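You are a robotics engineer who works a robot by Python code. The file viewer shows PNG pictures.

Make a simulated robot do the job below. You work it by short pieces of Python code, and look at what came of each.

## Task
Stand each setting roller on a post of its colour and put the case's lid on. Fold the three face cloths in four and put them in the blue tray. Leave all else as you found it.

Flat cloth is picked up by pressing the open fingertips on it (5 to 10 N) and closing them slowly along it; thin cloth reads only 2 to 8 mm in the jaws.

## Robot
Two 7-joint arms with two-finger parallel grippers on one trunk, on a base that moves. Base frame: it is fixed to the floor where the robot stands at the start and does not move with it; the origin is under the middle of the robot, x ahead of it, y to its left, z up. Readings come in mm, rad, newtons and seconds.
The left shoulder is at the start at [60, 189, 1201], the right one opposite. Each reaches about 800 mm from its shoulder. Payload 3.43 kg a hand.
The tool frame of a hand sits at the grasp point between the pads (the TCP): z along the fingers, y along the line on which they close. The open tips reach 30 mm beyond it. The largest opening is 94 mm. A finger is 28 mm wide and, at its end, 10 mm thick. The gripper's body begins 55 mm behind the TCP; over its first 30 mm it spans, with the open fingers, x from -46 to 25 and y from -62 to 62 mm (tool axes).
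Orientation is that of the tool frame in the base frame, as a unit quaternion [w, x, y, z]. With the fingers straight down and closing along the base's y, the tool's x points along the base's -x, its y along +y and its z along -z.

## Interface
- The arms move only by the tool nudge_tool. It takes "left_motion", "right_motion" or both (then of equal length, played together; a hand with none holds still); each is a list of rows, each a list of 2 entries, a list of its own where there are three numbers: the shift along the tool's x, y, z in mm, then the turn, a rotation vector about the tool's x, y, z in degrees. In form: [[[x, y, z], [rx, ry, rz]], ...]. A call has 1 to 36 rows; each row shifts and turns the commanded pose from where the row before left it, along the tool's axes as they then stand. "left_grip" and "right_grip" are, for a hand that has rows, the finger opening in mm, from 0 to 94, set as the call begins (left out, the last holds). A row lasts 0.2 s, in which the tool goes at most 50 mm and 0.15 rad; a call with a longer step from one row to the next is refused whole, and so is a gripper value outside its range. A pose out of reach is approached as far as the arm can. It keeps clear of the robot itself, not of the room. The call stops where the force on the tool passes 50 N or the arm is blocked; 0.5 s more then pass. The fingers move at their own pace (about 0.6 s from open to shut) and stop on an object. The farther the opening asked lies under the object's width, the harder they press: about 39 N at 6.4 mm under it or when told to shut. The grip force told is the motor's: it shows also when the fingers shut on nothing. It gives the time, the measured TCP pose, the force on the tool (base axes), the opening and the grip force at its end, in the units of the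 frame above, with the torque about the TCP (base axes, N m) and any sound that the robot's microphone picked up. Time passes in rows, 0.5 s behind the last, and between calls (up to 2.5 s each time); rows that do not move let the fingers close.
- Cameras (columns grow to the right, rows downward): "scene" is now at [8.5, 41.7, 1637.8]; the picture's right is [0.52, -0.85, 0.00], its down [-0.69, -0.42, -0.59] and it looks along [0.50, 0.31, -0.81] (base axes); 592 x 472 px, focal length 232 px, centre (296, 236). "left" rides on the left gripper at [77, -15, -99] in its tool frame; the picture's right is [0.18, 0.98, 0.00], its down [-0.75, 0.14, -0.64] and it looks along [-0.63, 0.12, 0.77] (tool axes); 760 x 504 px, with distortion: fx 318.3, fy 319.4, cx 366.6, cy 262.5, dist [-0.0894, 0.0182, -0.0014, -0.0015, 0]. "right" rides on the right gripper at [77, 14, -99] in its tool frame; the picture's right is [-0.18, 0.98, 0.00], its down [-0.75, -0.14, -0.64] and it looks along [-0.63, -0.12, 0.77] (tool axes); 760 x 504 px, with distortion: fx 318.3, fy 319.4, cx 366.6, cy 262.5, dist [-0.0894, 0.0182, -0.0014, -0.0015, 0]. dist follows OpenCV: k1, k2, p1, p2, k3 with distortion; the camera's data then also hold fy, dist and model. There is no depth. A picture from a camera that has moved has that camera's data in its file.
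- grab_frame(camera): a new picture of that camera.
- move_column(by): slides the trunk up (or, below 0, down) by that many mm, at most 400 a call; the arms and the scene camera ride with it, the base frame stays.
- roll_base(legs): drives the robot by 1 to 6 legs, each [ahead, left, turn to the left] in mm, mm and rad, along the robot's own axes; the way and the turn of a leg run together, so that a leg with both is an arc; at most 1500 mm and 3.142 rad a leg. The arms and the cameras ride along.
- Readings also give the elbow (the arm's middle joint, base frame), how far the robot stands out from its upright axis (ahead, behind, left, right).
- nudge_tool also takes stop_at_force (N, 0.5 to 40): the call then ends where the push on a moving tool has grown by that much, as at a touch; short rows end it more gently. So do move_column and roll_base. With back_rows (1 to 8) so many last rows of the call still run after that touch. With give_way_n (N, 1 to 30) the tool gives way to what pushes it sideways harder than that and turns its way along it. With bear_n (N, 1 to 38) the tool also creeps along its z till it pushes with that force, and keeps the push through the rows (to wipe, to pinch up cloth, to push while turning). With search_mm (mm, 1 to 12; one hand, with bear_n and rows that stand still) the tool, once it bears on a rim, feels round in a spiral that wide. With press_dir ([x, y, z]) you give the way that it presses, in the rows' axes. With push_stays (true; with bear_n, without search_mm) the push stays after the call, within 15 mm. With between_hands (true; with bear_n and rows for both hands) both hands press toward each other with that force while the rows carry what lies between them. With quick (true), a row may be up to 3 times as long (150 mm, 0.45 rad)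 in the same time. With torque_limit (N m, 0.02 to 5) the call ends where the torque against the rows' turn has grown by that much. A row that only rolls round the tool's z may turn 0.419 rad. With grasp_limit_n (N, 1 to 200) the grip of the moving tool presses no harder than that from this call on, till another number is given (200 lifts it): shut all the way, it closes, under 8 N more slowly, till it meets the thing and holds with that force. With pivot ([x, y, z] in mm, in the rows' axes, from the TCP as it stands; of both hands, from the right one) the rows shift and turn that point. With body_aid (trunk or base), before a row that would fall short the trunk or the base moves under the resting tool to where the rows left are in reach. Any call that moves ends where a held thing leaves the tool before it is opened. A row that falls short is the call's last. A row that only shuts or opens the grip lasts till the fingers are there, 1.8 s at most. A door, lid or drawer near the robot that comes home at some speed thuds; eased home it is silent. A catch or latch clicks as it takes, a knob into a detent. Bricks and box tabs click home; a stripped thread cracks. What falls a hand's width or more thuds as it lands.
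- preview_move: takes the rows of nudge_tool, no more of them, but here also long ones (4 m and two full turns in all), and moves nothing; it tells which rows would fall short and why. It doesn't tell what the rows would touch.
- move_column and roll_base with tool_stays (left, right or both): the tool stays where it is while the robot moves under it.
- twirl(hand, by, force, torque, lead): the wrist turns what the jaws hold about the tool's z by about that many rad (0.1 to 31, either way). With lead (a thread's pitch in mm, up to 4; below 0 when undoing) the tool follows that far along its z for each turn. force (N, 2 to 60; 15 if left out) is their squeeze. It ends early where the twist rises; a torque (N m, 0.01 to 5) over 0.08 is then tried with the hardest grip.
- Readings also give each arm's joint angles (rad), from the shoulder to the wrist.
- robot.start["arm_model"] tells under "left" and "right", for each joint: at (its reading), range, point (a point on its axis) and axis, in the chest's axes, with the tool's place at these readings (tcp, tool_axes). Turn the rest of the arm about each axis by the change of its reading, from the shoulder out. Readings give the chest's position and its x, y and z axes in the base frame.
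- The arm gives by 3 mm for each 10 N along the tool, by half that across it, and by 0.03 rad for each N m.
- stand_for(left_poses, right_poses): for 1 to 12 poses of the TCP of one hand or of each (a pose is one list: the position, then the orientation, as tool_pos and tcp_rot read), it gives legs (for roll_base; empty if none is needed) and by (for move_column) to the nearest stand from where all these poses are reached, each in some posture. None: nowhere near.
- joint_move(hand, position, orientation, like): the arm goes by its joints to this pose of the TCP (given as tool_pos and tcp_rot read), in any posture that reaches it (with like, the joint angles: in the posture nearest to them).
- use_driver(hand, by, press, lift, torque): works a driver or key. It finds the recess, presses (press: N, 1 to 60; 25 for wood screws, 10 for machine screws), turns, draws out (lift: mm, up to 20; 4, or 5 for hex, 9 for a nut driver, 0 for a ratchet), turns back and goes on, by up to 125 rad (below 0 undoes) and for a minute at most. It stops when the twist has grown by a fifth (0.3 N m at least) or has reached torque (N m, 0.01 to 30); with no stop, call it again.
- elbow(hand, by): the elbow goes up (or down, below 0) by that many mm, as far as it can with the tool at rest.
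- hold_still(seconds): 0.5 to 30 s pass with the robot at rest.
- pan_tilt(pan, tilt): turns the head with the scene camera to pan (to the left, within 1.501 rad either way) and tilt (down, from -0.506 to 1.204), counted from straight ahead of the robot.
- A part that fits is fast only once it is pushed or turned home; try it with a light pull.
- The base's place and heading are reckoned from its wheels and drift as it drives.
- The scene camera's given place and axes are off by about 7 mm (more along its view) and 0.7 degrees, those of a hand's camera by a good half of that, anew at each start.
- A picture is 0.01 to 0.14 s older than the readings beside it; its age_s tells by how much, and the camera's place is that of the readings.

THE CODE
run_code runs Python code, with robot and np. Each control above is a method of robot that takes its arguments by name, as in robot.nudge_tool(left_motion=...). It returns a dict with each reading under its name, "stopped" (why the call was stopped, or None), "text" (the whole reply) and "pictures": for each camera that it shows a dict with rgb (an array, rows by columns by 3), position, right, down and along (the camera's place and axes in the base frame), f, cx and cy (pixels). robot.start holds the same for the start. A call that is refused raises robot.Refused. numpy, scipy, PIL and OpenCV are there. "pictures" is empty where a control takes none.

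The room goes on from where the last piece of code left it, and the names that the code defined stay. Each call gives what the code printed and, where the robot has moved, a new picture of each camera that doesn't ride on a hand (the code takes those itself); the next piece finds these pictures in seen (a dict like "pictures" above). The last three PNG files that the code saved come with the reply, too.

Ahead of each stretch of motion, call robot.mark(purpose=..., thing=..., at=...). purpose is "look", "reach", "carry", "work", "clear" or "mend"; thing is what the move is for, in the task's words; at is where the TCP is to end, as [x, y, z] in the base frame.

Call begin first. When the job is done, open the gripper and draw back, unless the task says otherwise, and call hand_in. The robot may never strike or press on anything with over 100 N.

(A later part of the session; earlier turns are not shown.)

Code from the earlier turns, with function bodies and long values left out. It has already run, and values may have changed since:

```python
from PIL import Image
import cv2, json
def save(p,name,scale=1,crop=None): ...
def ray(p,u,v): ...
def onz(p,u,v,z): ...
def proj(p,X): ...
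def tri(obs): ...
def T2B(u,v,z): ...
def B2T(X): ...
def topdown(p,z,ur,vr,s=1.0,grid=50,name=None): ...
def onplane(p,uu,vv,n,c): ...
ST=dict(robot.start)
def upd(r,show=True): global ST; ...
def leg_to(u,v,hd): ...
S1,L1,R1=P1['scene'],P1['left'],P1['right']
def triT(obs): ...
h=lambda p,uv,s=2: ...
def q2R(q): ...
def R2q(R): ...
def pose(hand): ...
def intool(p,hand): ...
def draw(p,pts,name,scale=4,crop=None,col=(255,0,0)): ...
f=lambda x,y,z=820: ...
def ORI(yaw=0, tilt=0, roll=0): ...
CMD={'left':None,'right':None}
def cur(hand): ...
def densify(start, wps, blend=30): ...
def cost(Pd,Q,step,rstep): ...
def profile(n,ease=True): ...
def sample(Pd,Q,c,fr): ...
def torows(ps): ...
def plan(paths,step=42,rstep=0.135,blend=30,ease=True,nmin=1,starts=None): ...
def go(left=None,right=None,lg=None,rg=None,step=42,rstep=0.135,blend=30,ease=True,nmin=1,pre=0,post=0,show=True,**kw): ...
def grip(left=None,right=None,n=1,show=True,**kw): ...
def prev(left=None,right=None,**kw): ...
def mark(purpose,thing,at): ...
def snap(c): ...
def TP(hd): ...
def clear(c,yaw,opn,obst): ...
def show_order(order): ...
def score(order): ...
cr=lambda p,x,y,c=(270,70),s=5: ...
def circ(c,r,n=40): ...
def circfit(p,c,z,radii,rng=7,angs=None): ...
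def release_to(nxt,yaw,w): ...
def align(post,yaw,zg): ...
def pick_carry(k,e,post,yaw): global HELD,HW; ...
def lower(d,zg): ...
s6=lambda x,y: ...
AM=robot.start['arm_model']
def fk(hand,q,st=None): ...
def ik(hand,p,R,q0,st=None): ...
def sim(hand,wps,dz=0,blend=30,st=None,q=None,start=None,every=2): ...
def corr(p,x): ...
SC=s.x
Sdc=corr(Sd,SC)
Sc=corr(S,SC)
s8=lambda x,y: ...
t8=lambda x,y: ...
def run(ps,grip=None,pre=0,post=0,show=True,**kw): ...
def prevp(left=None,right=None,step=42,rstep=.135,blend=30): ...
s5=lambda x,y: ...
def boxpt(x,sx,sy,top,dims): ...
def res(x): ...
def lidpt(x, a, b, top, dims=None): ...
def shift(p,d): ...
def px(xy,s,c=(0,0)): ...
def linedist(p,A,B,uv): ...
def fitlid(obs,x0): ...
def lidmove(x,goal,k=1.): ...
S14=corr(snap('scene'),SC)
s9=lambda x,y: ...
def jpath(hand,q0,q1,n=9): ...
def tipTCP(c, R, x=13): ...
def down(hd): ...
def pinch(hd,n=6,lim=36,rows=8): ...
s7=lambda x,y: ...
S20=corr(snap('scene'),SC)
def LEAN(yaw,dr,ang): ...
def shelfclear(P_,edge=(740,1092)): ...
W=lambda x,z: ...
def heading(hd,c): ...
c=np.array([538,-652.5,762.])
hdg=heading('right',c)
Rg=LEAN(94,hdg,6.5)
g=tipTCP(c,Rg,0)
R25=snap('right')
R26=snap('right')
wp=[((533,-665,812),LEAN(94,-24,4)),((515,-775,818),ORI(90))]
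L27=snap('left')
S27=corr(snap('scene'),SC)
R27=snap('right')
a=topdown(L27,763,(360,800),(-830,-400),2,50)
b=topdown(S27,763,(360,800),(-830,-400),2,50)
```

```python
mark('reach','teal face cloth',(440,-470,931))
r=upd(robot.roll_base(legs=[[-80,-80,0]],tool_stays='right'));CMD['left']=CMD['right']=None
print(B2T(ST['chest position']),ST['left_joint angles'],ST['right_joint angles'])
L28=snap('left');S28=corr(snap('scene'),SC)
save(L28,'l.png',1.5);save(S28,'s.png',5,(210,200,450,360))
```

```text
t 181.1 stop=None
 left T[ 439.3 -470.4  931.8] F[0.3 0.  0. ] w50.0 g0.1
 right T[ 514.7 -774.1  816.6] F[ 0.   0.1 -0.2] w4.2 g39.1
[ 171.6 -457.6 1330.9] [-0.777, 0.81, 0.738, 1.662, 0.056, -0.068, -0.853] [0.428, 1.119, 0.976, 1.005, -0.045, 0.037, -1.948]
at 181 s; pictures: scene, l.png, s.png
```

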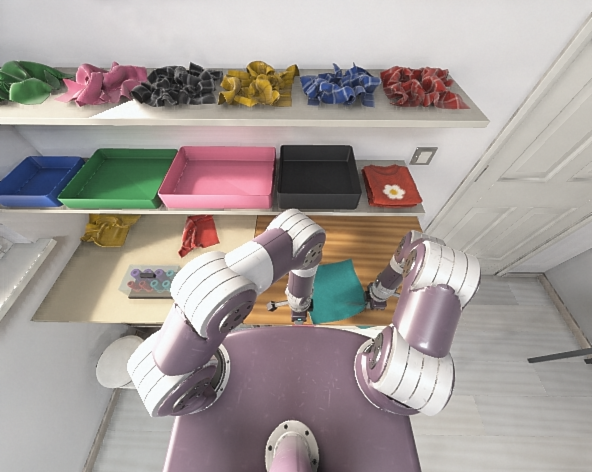

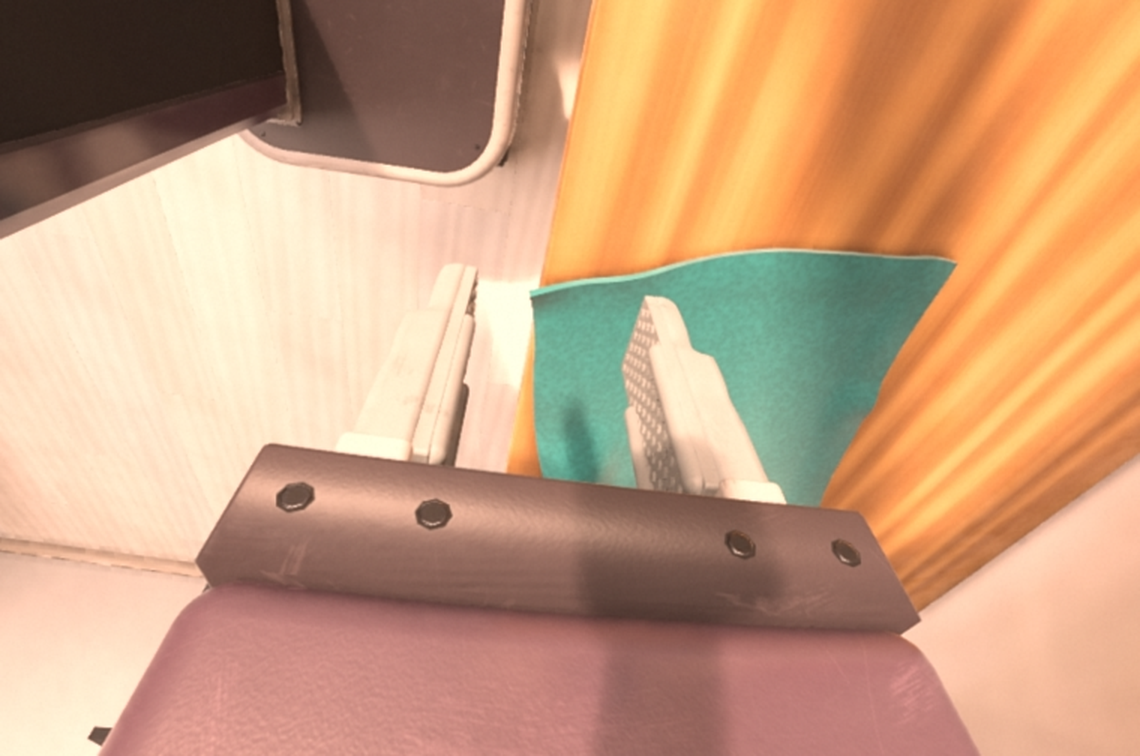

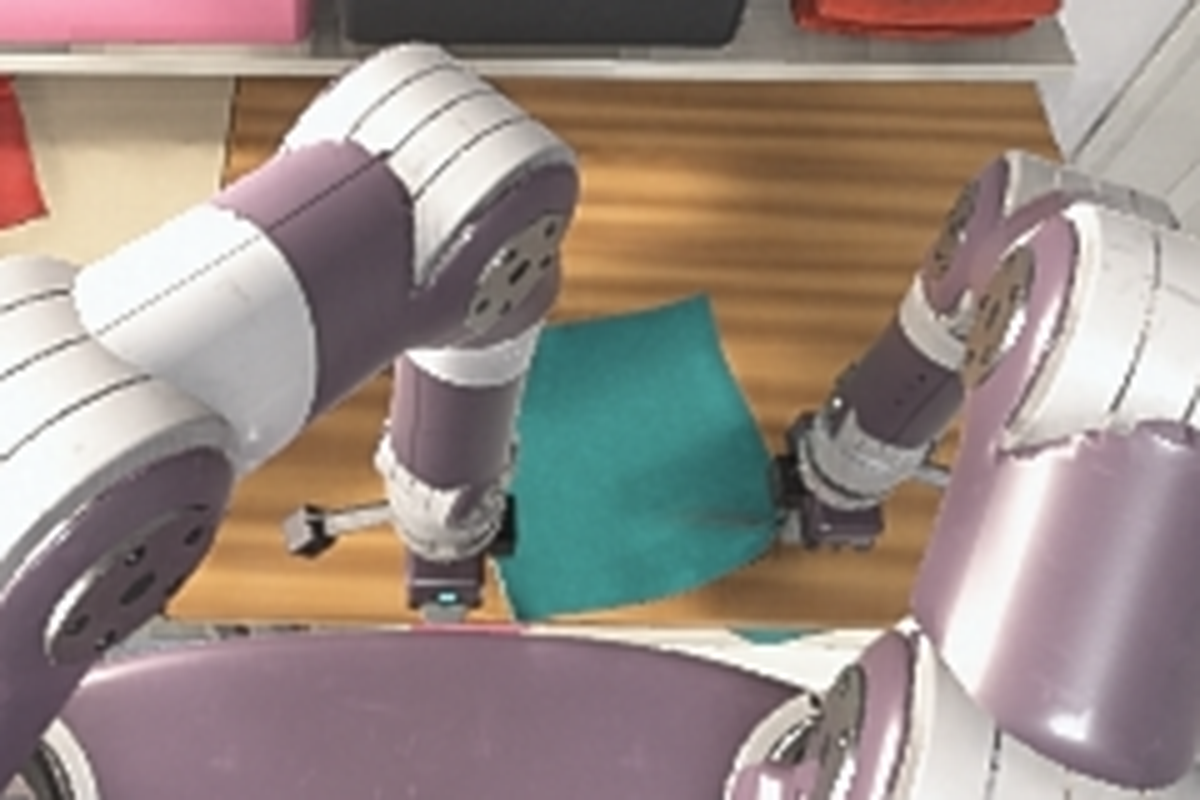

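```python
cn=B2T(onz(*h(L28,(531,293),1.5),763));e2=B2T(onz(*h(L28,(535,400),1.5),763));e3=B2T(onz(*h(L28,(600,284),1.5),763))
print(cn,e2,e3,'table edge',B2T(onz(*h(L28,(548,255),1.5),757)),B2T(onz(*h(L28,(510,460),1.5),757)))
def cornergrip(hd,cn,ea,inn=15,opn=50,out=5,roll=5.5,zc=763):
    # cn: corner; ea: heading (deg) along the gripped edge, away from the corner; the cloth lies on the side away from the robot
    e=np.array([np.cos(np.radians(ea)),np.sin(np.radians(ea))]);n=np.array([e[1],-e[0]])
    if n[0]<0:n=-n
    c=np.array([*(np.array(cn[:2])+inn*e+(opn/2-out)*n),zc]);hdg=heading(hd,c)
    k=np.cos(np.radians(hdg))*n[0]+np.sin(np.radians(hdg))*n[1]
    Rg=LEAN(ea,hdg,roll/max(k,.6));return tipTCP(c,Rg,0),Rg
ea=np.degrees(np.arctan2(*(e2-cn)[1::-1]));print(ea)
g,Rg=cornergrip('left',cn,ea,inn=17,roll=3.8);print(g)
wp=[(g+[0,10,55],Rg),(g+[0,0,14],Rg)]
assert prevp(left=wp+[(g-[0,0,8],Rg)])
mark('reach','teal face cloth',g)
go(left=wp,step=30,blend=20)
L29=snap('left');save(L29,'l0.png',3,(200,60,540,330));print(ST['left_joint angles'])
```

```text
[ 440.5 -535.7  763. ] [ 457.1 -621.4  763. ] [ 481.4 -521.9  763. ] table edge [ 447.  -511.8  757. ] [ 447.7 -695.7  757. ]
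-79.05052022731184
[ 461.3 -546.1  792.8]
6 rows: every row is in reach
t 183.0 stop=None
 left T[ 462.2 -545.8  807. ] F[0.  0.2 0. ] w50.0 g0.1
 right T[ 515.  -774.   816.3] F[ 0.   0.2 -0.1] w4.2 g39.3
 | left joints allow a turn about the tool's z of: [5.236, -6.283]
[-0.88, 1.33, 0.606, 1.157, -0.049, -0.065, -0.456]
at 183 s; pictures: scene, l0.png
```

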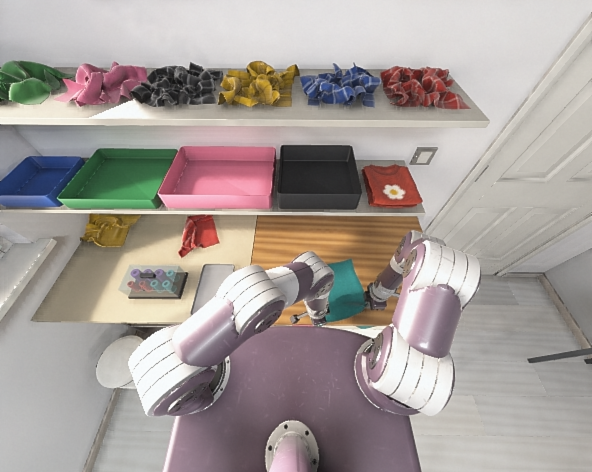

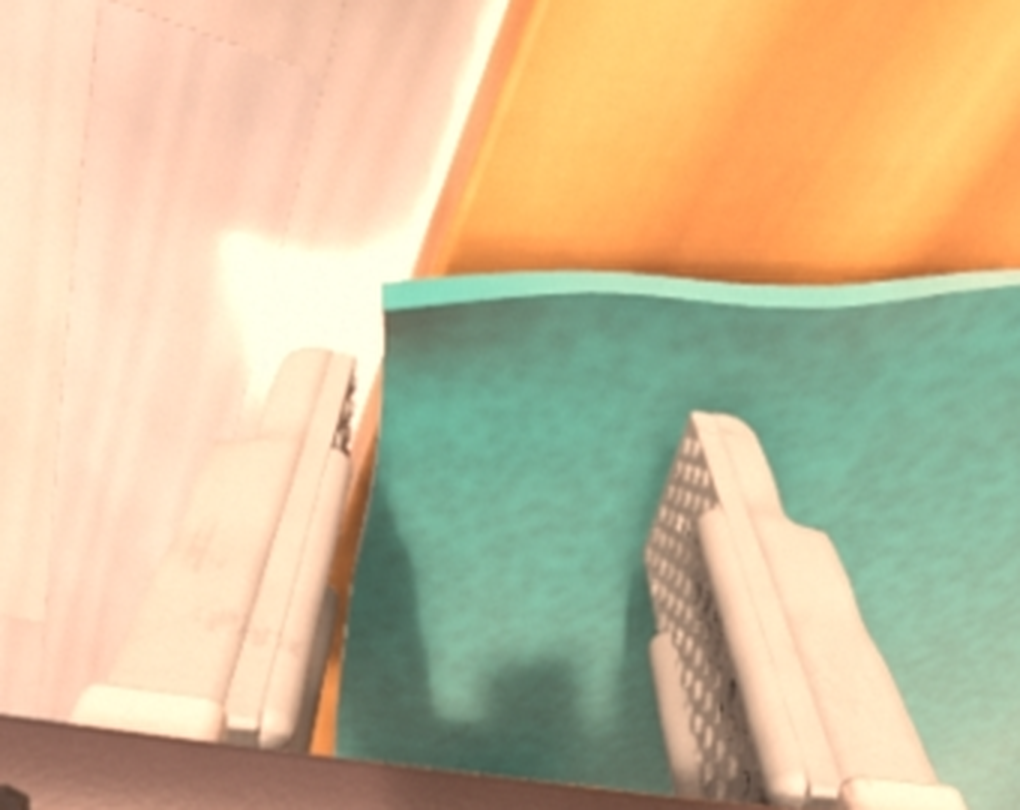

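```python
c3=lambda p,x,y:(p,200+(x+.5)/3-.5,60+(y+.5)/3-.5)
print(B2T(onz(*c3(L29,385,312),763)),cn)
r=go(left=[(g-[0,0,10],Rg)],step=4,stop_at_force=4,ease=False)
L30=snap('left');save(L30,'l.png',3,(200,60,540,330))
pinch('left')
L31=snap('left');save(L31,'l2.png',3,(200,60,540,330))
```

```text
[ 442.1 -538.9  763. ] [ 440.5 -535.7  763. ]
t 184.6 stop=stopped in row 6 (left hand): the force on the tool changed by as much as was asked; the commanded pose now lies on the row's line, as far along as the tool got
 left T[ 463.3 -546.4  792.1] F[-0.5  0.2  3. ] w49.9 g0.0
 right T[ 515.2 -774.1  816.1] F[0.  0.1 0.1] w4.2 g38.6
 | left joints allow a turn about the tool's z of: [5.236, -6.283] | stopped in row 6 (left hand): the force on the tool changed by as much as was asked; the commanded pose now lies on the row's line, as far along as the tool got
t 187.0 stop=None
 left T[ 462.5 -546.9  792.9] F[ 0.3 -0.3  6.4] w6.5 g31.5
 right T[ 514.8 -774.1  816.3] F[-0.1  0.  -0.2] w4.2 g38.8
 | left joints allow a turn about the tool's z of: [5.236, -6.283]
at 187 s; pictures: scene, l.png, l2.png
```

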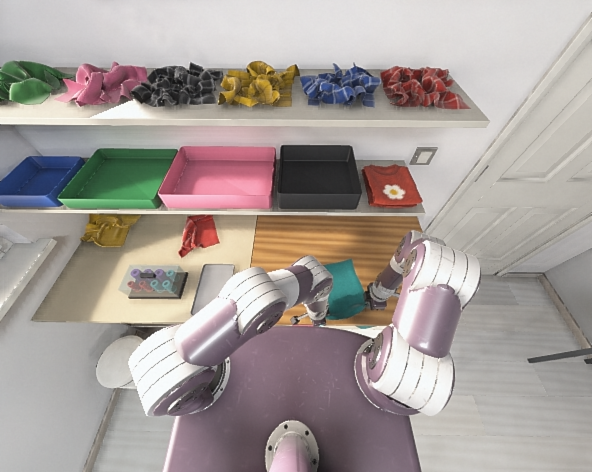

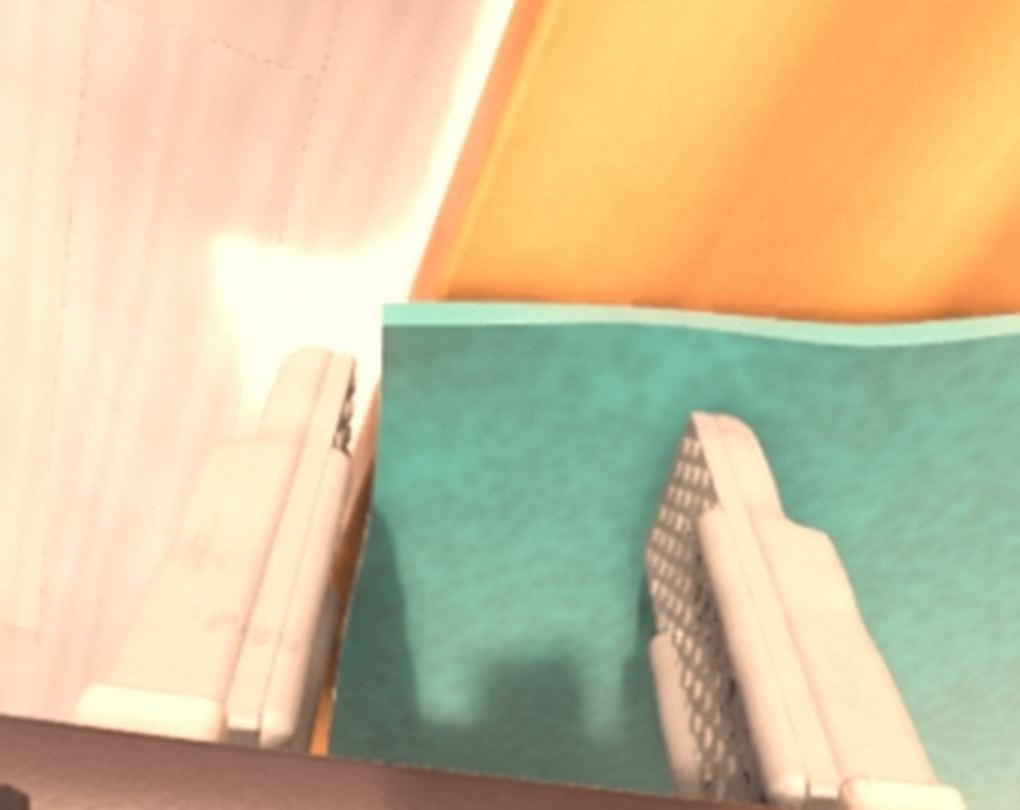

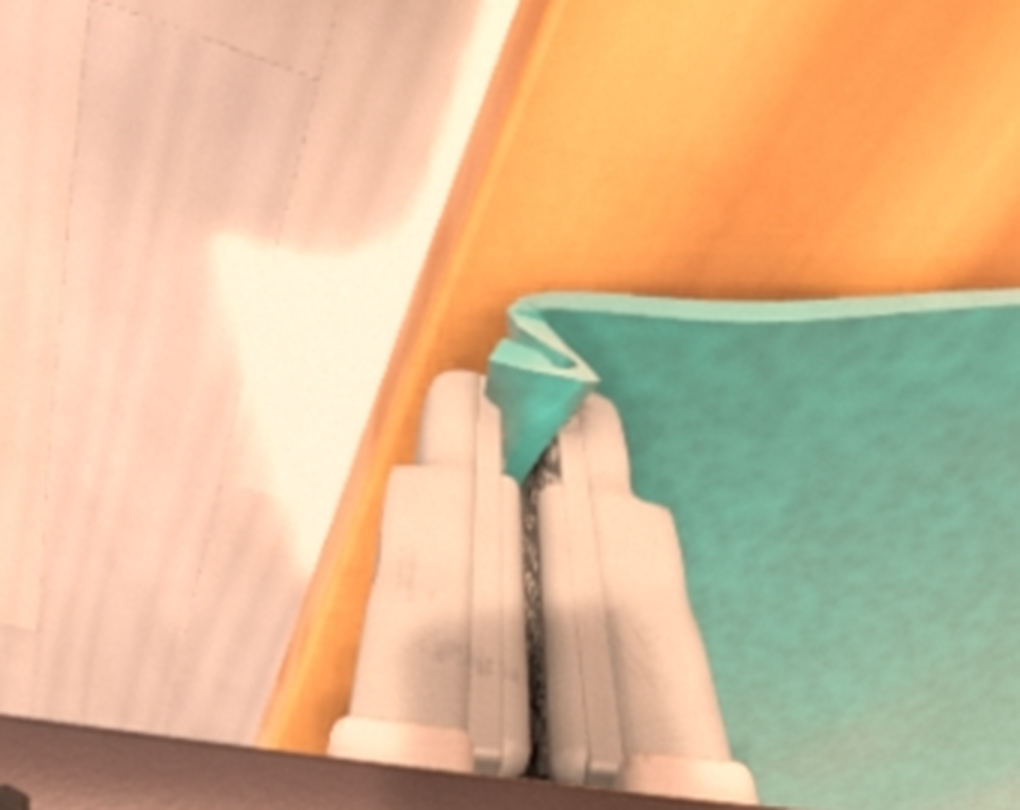

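```python
SEP=238
def both(u,v,z,sep=None,yaw=0):
    s=(sep or SEP)/2;d=np.array([-np.sin(np.radians(yaw)),np.cos(np.radians(yaw))])*s
    return ((u+d[0],v+d[1],z),ORI(-90+yaw)),((u-d[0],v-d[1],z),ORI(90+yaw))
def split(l): return [a for a,b in l],[b for a,b in l]
wl,wr=split([both(492,-650,860,236,9),both(490,-560,990),both(485,-480,1055)])
assert prevp(left=wl,right=wr,step=30)
mark('work','teal face cloth',wl[-1][0])
go(left=wl,right=wr,step=30,blend=40)
print(ST['left_joint angles'],ST['right_joint angles'])
L32=snap('left');R32=snap('right');S32=corr(snap('scene'),SC)
save(L32,'l.png',1.5);save(R32,'r.png',1.5);save(S32,'s.png',5,(180,200,420,360))
```

```text
13 rows: every row is in reach
t 191.0 stop=None
 left T[ 484.4 -360.4 1054. ] F[ 0.2 -0.4 -0.3] w6.0 g30.2
 right T[ 485.1 -598.4 1055. ] F[-0.4  0.9 -0.2] w4.2 g39.1
 | left joints allow a turn about the tool's z of: [1.745, -6.283] | right joints allow a turn about the tool's z of: [4.363, -1.571]
[-0.354, 0.389, 0.661, 2.016, 0.049, 0.079, -1.262] [-0.178, 0.089, 1.073, 1.798, 0.0, 0.182, -1.393]
at 193 s; pictures: scene, l.png, r.png, s.png
```

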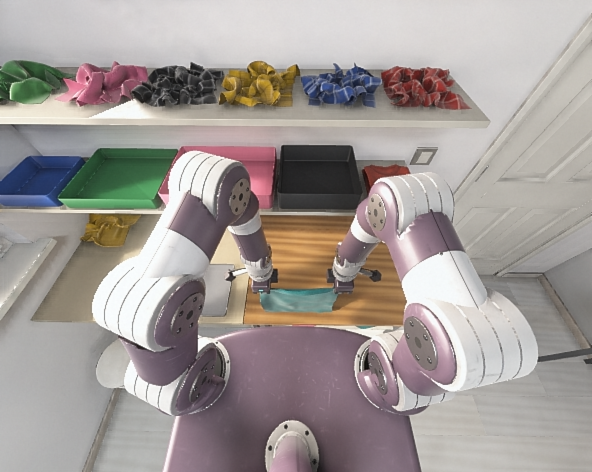

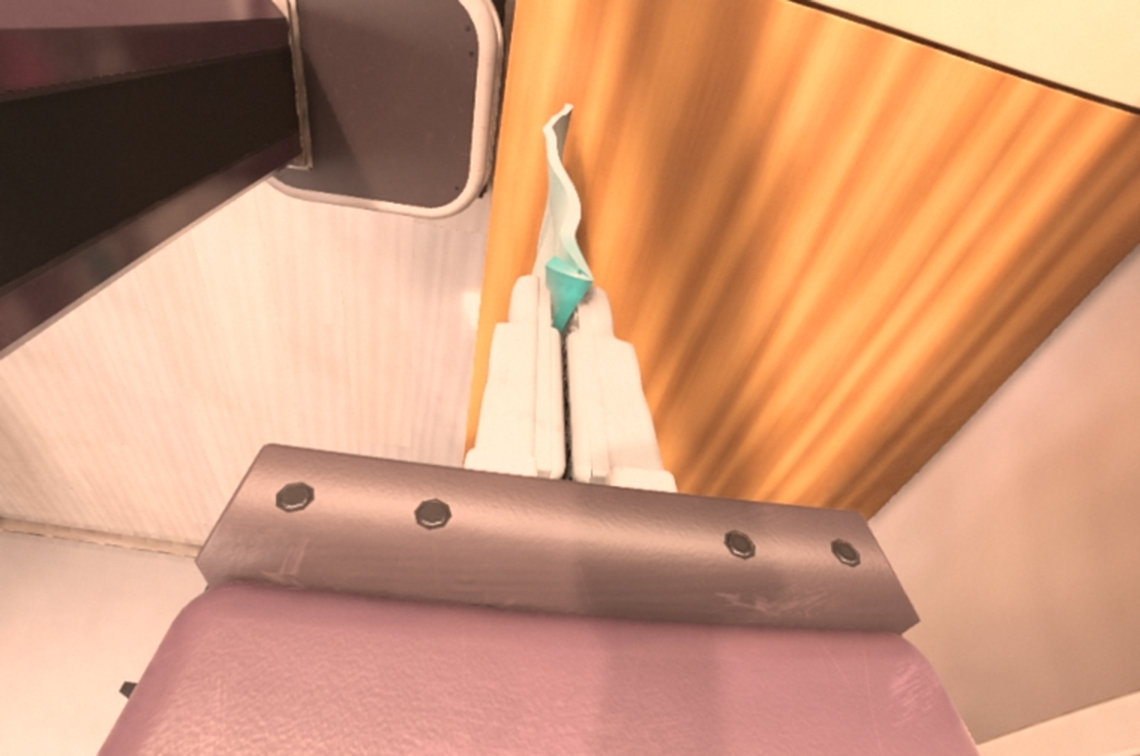

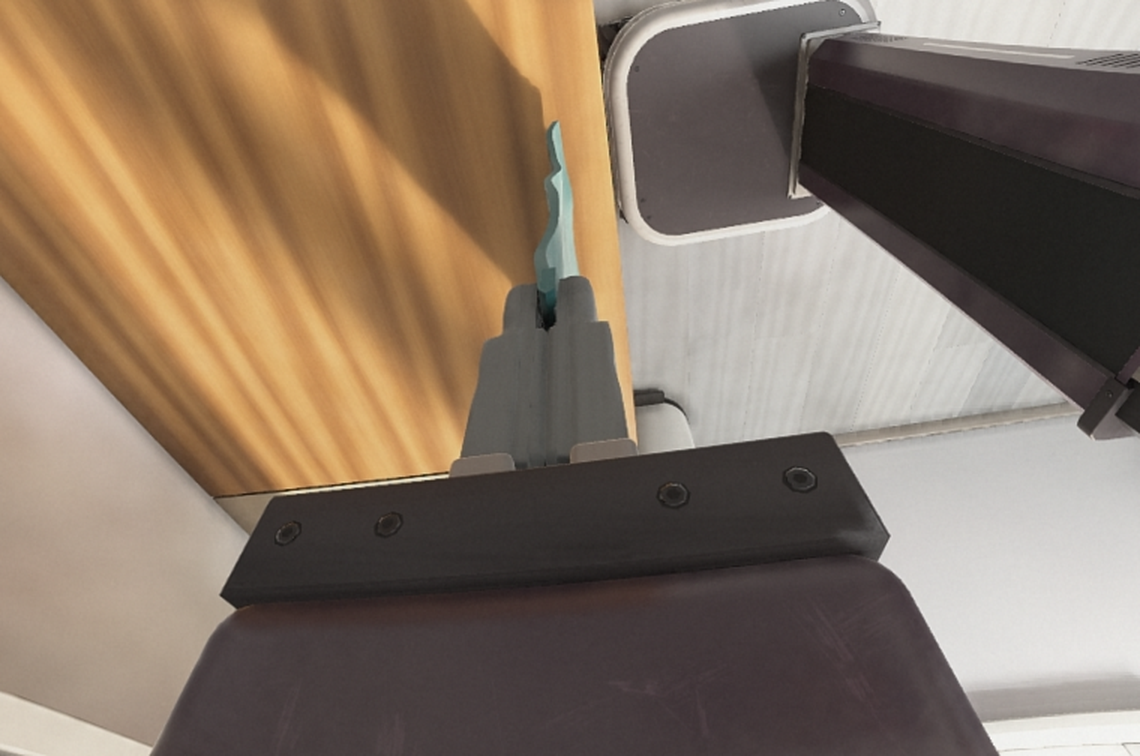

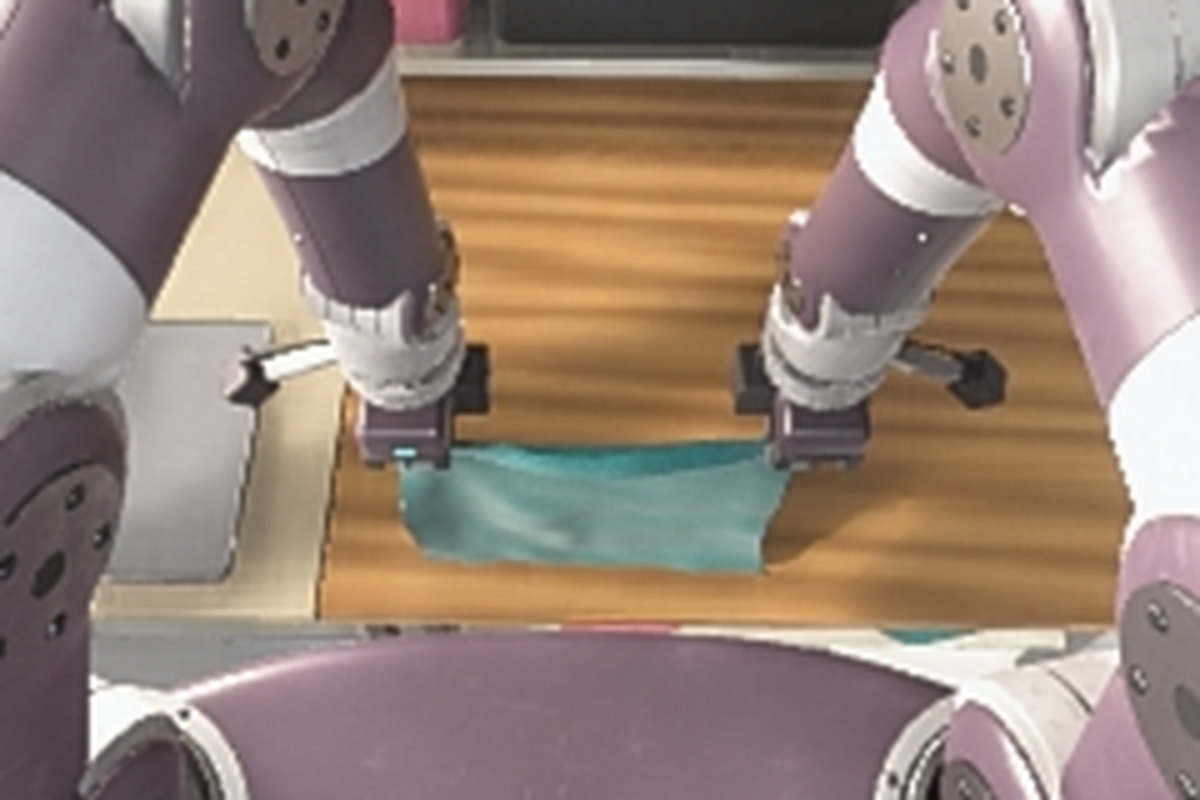

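```python
sc=lambda p,x,y,c=(180,200),s=5:(p,c[0]+(x+.5)/s-.5,c[1]+(y+.5)/s-.5)
print('right bottom',triT([h(R32,(555,122),1.5),sc(S32,763,572)]))
print('left bottom',triT([h(L32,(570,104),1.5),sc(S32,428,558)]))
for z in(760,780,800): print(B2T(onz(*h(R32,(555,122),1.5),z)),B2T(onz(*h(L32,(570,104),1.5),z)))
save(S32,'s.png',10,(250,275,350,325))
```

```text
right bottom (array([ 478.3, -611.9,  779.7]), [0.2, 0.2])
left bottom (array([ 491.4, -333.9,  770.2]), [2.0, 2.0])
[ 478.6 -608.7  760. ] [ 493.4 -336.6  760. ]
[ 478.2 -612.1  780. ] [ 492.2 -333.9  780. ]
[ 477.7 -615.5  800. ] [ 491.1 -331.3  800. ]
at 193 s; pictures: s.png
```

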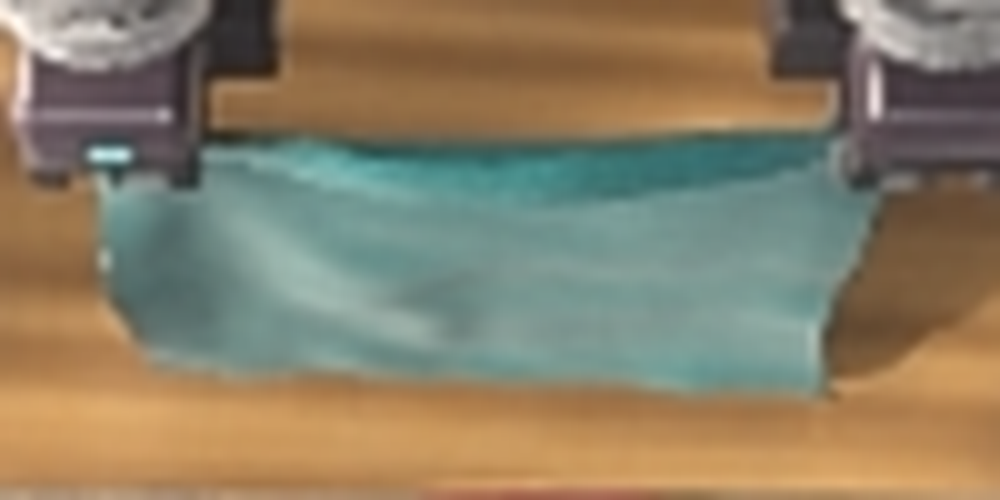

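```python
vc=-480
wl,wr=split([both(520,vc,1030),both(590,vc,960),both(655,vc,900),both(610,vc,888),both(560,vc,855),both(532,vc,825)])
assert prevp(left=wl,right=wr,step=22,blend=[30,30,10,25,20])
mark('work','teal face cloth',wl[-1][0])
go(left=wl,right=wr,step=22,blend=[30,30,10,25,20])
print(ST['left_joint angles'],ST['right_joint angles'])
L33=snap('left');R33=snap('right');S33=corr(snap('scene'),SC)
save(L33,'l.png',3,(180,30,580,330));save(R33,'r.png',3,(160,30,560,330));save(S33,'s.png',8,(230,250,370,340))
```

```text
19 rows: every row is in reach
t 199.3 stop=None
 left T[ 530.7 -360.6  823.4] F[ 0.3 -0.6 -0.1] w6.0 g29.8
 right T[ 531.9 -598.9  825.1] F[-0.2  0.9  0. ] w4.2 g39.1
 | left joints allow a turn about the tool's z of: [4.538, -6.283] | right joints allow a turn about the tool's z of: [6.283, -4.363]
[-0.305, 1.129, 0.86, 1.134, 0.117, 0.021, -1.379] [-0.148, 1.025, 1.084, 0.984, 0.005, 0.047, -1.428]
at 199 s; pictures: scene, l.png, r.png, s.png
```

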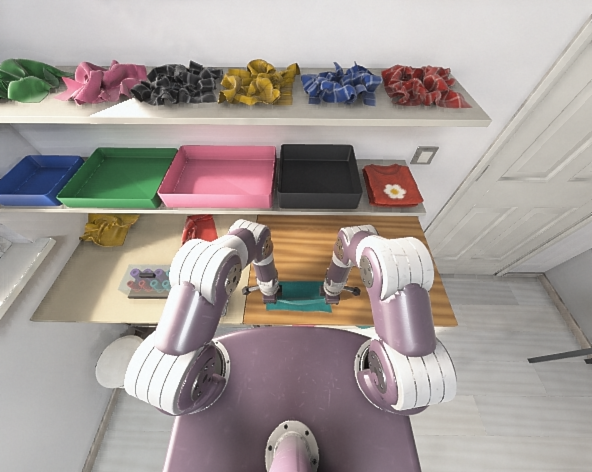

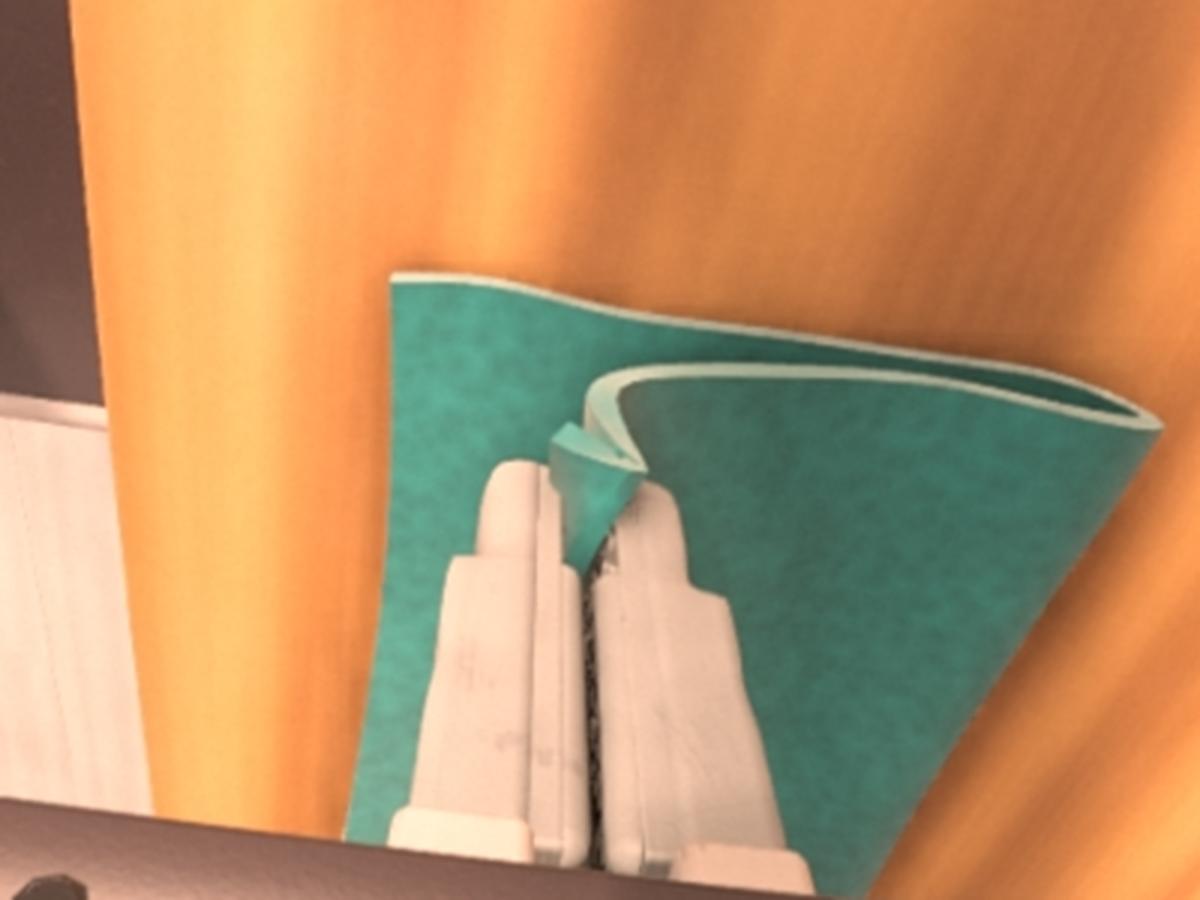

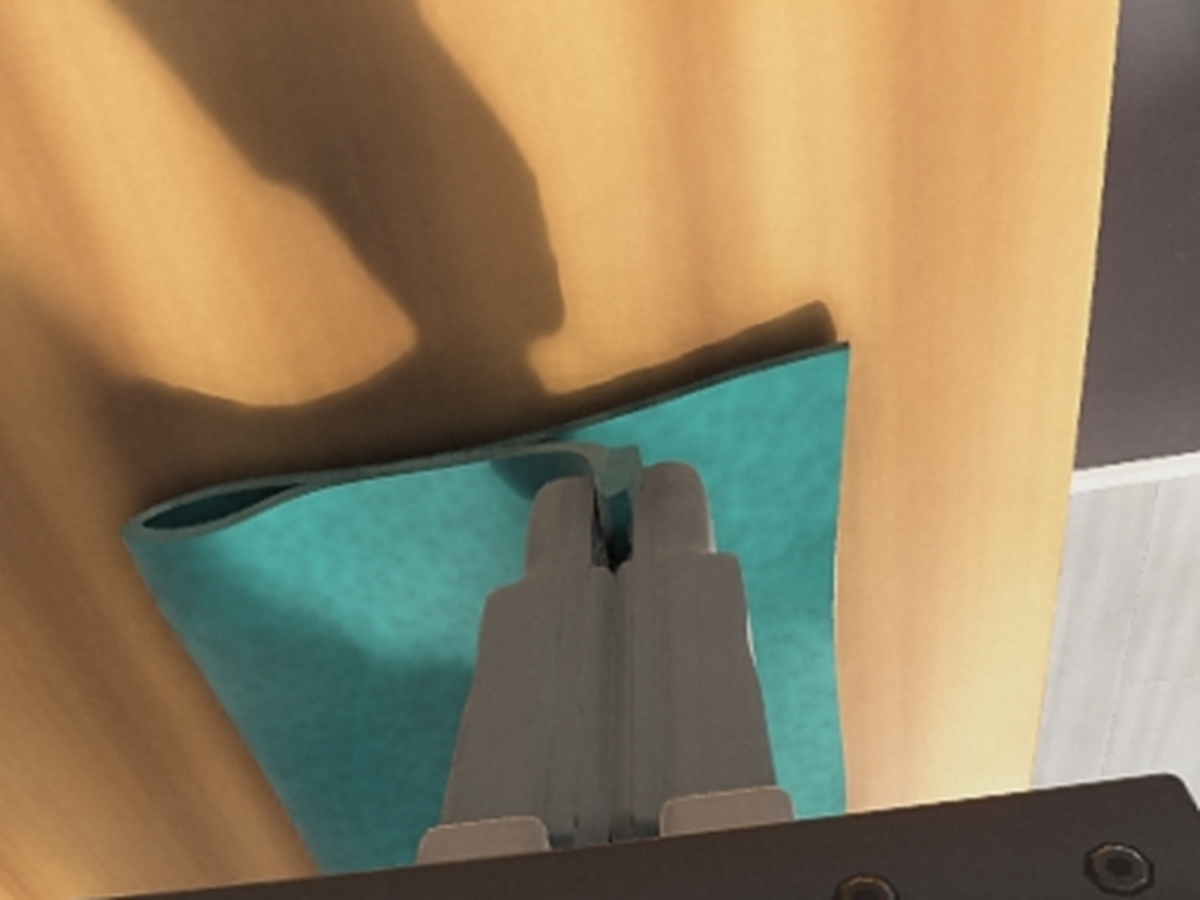

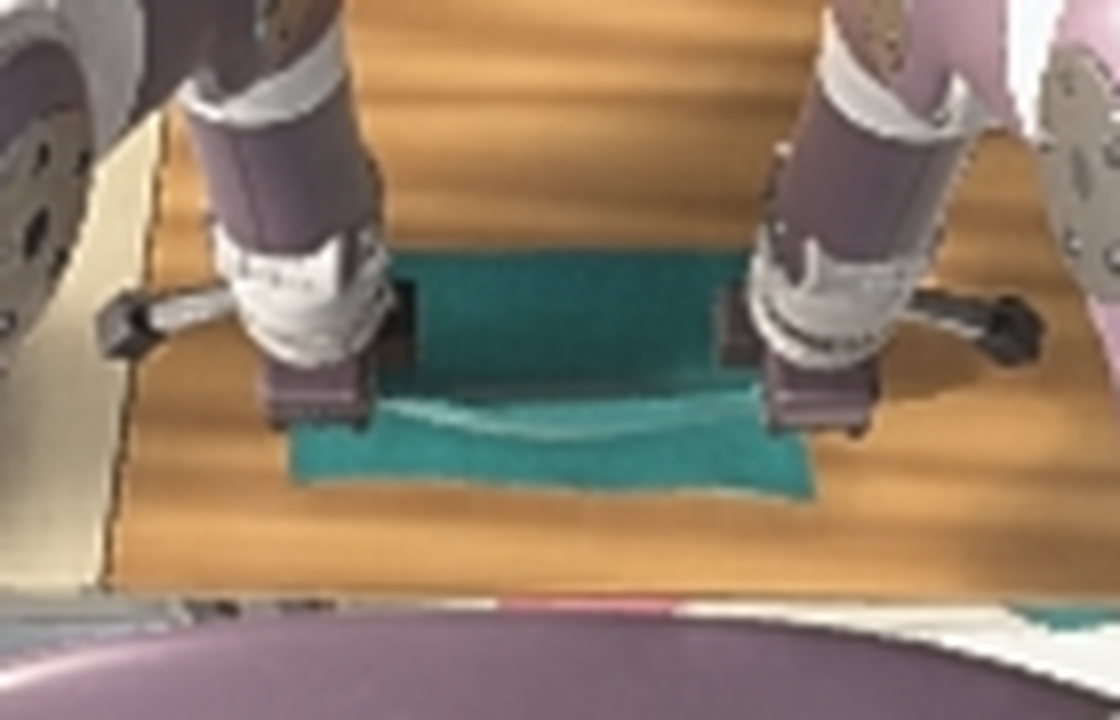

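```python
cl=lambda p,x,y:(p,180+(x+.5)/3-.5,30+(y+.5)/3-.5);cR=lambda p,x,y:(p,160+(x+.5)/3-.5,30+(y+.5)/3-.5)
print('L corner',B2T(onz(*cl(L33,392,282),762)),'fold',B2T(onz(*cl(L33,1163,427),766)),'mid edge',B2T(onz(*cl(L33,760,335),762)),'top edge',B2T(onz(*cl(L33,760,378),768)),'held tail',B2T(onz(*cl(L33,568,425),790)),'near edge',B2T(onz(*cl(L33,345,830),762)))
print('R corner',B2T(onz(*cR(R33,848,348),764)),'fold',B2T(onz(*cR(R33,122,532),768)),'mid edge',B2T(onz(*cR(R33,440,462),764)),'top edge',B2T(onz(*cR(R33,440,470),769)),'held tail',B2T(onz(*cR(R33,635,448),793)),'near edge',B2T(onz(*cR(R33,846,800),764)))
print(B2T(cur('left')[0]),B2T(cur('right')[0]))
```

```text
L corner [ 498.4 -335.6  762. ] fold [ 635.3 -331.2  766. ] mid edge [ 560.  -332.4  762. ] top edge [ 560.7 -337.5  768. ] held tail [ 529.  -342.4  790. ] near edge [ 497.  -469.5  762. ]
R corner [ 489.1 -613.   764. ] fold [ 627.2 -605.1  768. ] mid edge [ 563.8 -605.2  764. ] top edge [ 562.8 -605.9  769. ] held tail [ 526.1 -614.8  793. ] near edge [ 493.4 -501.9  764. ]
[ 532. -361.  825.] [ 532. -599.  825.]
at 199 s; pictures: none, as the robot has not moved
```

```python
mark('work','teal face cloth',(527,-356,801))
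go(left=[((527,-356.5,802),ORI(-92))],right=[((519,-597,802),ORI(88))],step=10,show=False)
L34=snap('left');R34=snap('right')
mark('clear','teal face cloth',(527,-350,880))
grip(left=60,right=60,show=False)
go(left=[((527,-356.5,850),None)],right=[((519,-597,850),None)],step=25)
L35=snap('left');R35=snap('right');S35=corr(snap('scene'),SC)
Image.fromarray(np.hstack([L34['rgb'][60:330,200:580],R34['rgb'][60:330,160:540]]).astype(np.uint8)).resize((1520,540),Image.LANCZOS).save('a.png')
Image.fromarray(np.hstack([L35['rgb'][60:330,200:580],R35['rgb'][60:330,160:540]]).astype(np.uint8)).resize((1710,608),Image.LANCZOS).save('b.png')
save(S35,'s.png',8,(230,250,370,340))
```

```text
t 202.0 stop=None
 left T[ 525.6 -355.7  848. ] F[0.6 0.2 0. ] w59.9 g0.0
 right T[ 518.9 -596.7  849.9] F[ 0.1  0.  -0.1] w59.9 g0.2
 | left joints allow a turn about the tool's z of: [4.538, -6.283] | right joints allow a turn about the tool's z of: [6.283, -4.363]
at 202 s; pictures: scene, a.png, b.png, s.png
```

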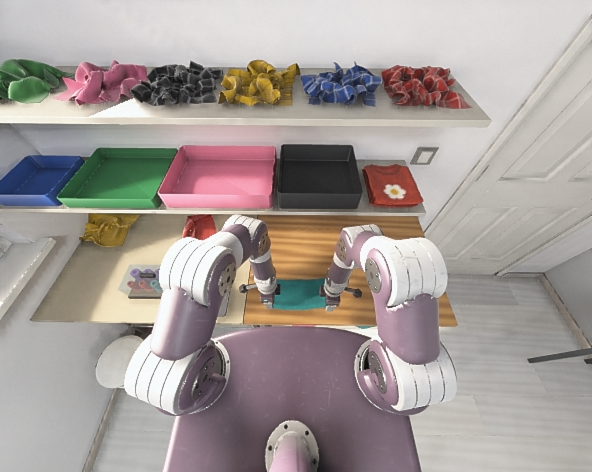

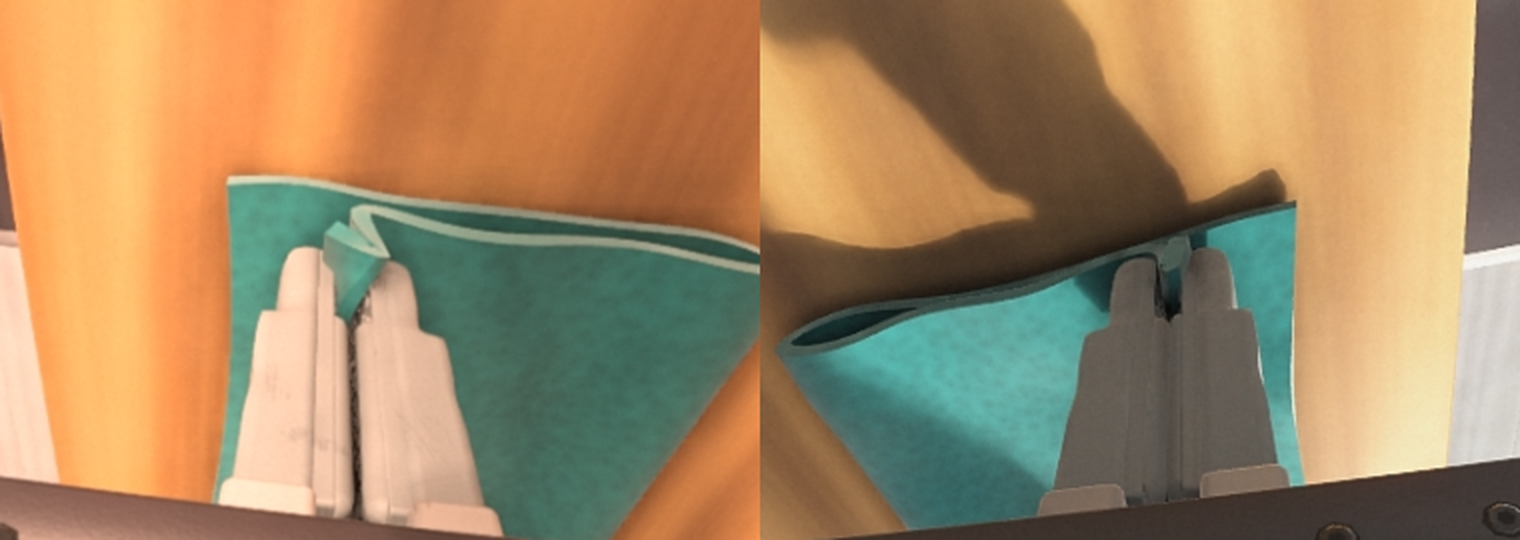

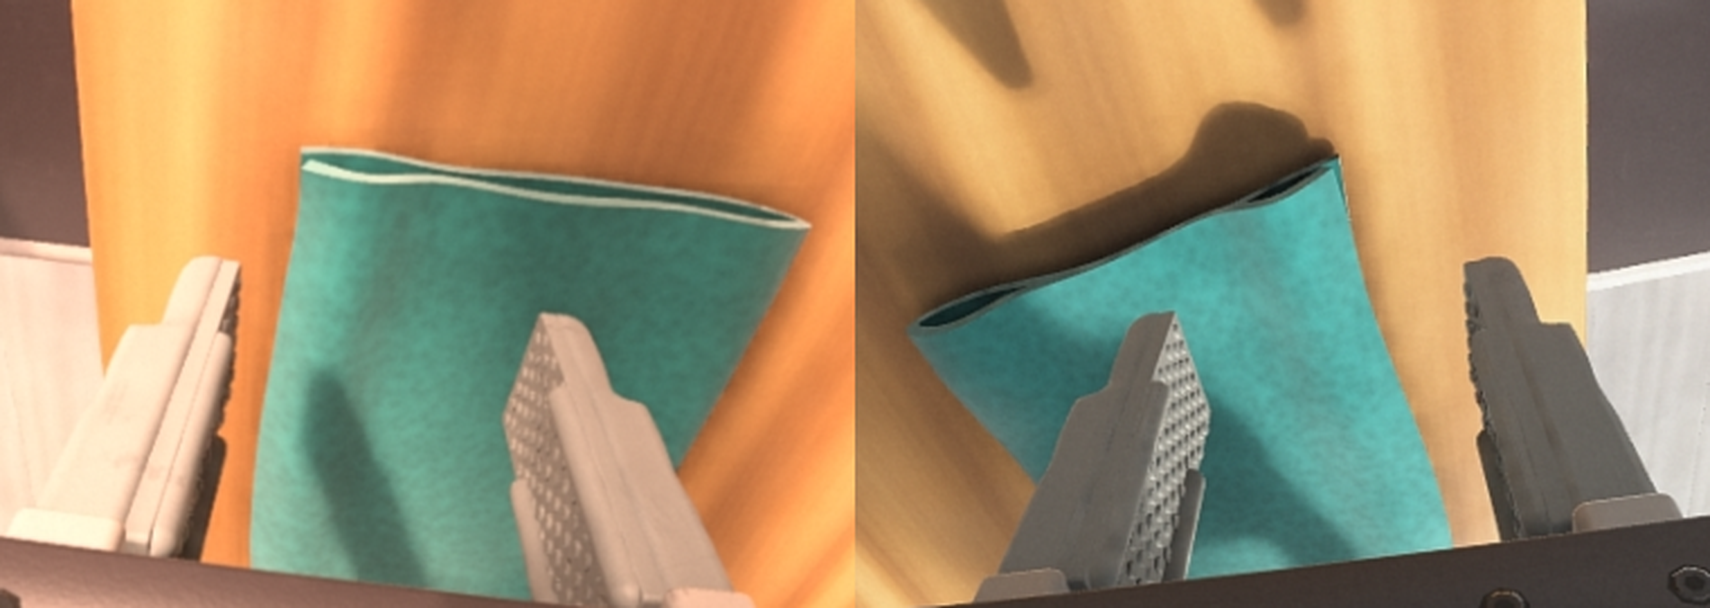

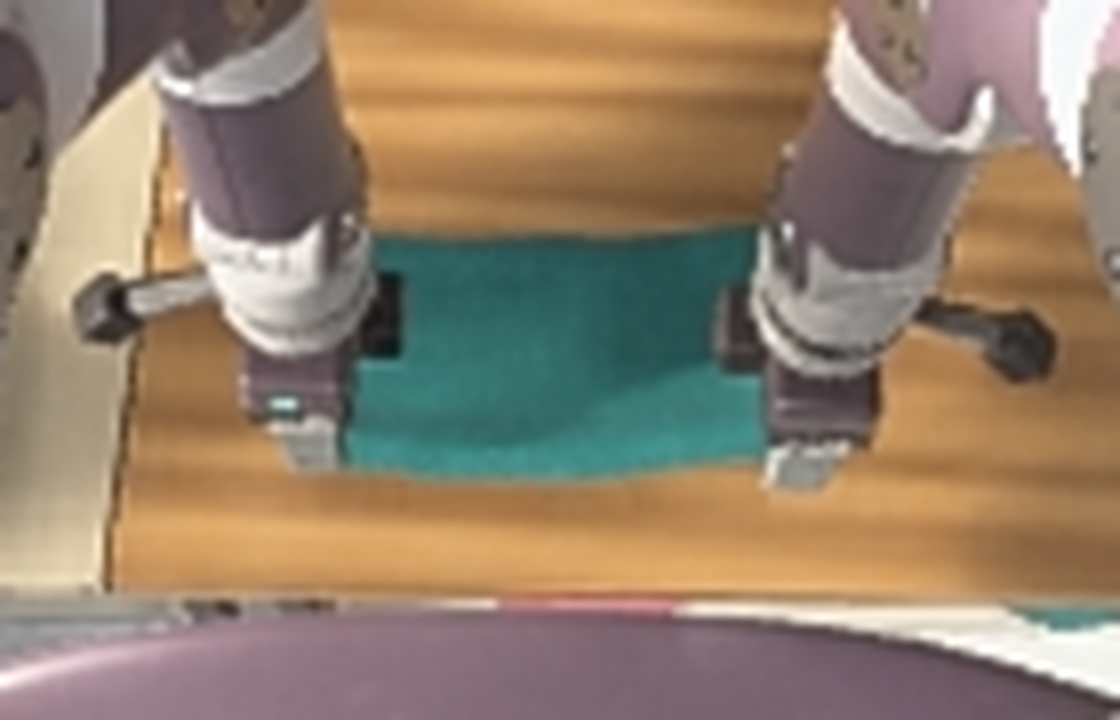

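```python
def line2d(obs):
    A=[];b=[]
    for p,x,y in obs:
        o,d=ray(p,x,y);o=B2T(o);d=B2T(d);n=np.array([-d[2],d[0]]);n/=np.linalg.norm(n);A.append(n);b.append(n@o[[0,2]])
    A=np.array(A);b=np.array(b);s=np.linalg.lstsq(A,b,rcond=None)[0];return s,A@s-b
S1c=corr(S1,SC)
ims=[]
for p,x0 in((Sc,200),(S1c,120),(Sdc,120),(S14,100),(S20,130),(S35,30)):
    im=np.array(Image.fromarray(p['rgb'][0:250,x0:x0+40].astype(np.uint8)).resize((240,1500),Image.LANCZOS))
    for y in range(0,250,10): cv2.line(im,(0,y*6+3),(14,y*6+3),(255,0,0),1);cv2.putText(im,str(y),(16,y*6+8),0,.45,(255,0,0),1)
    ims.append(im);print(B2T(p['position']))
Image.fromarray(np.hstack(ims)).save('a.png')
a=topdown(L35,767,(460,680),(-640,-300),3,50);b=topdown(R35,767,(460,680),(-640,-300),3,50);c=topdown(S35,767,(460,680),(-640,-300),3,50)
Image.fromarray(np.vstack([np.hstack([a[:,:510],b[:,510:]]),c])).save('b.png')
```

```text
[  25.3   27.  1622.1]
[ 268.7    9.9 1621.6]
[ 268.9   11.3 1615.9]
[ 267.2   10.3 1499.5]
[ 268.8    9.5 1759.2]
[ 192.1 -464.1 1749.5]
at 202 s; pictures: a.png, b.png
```

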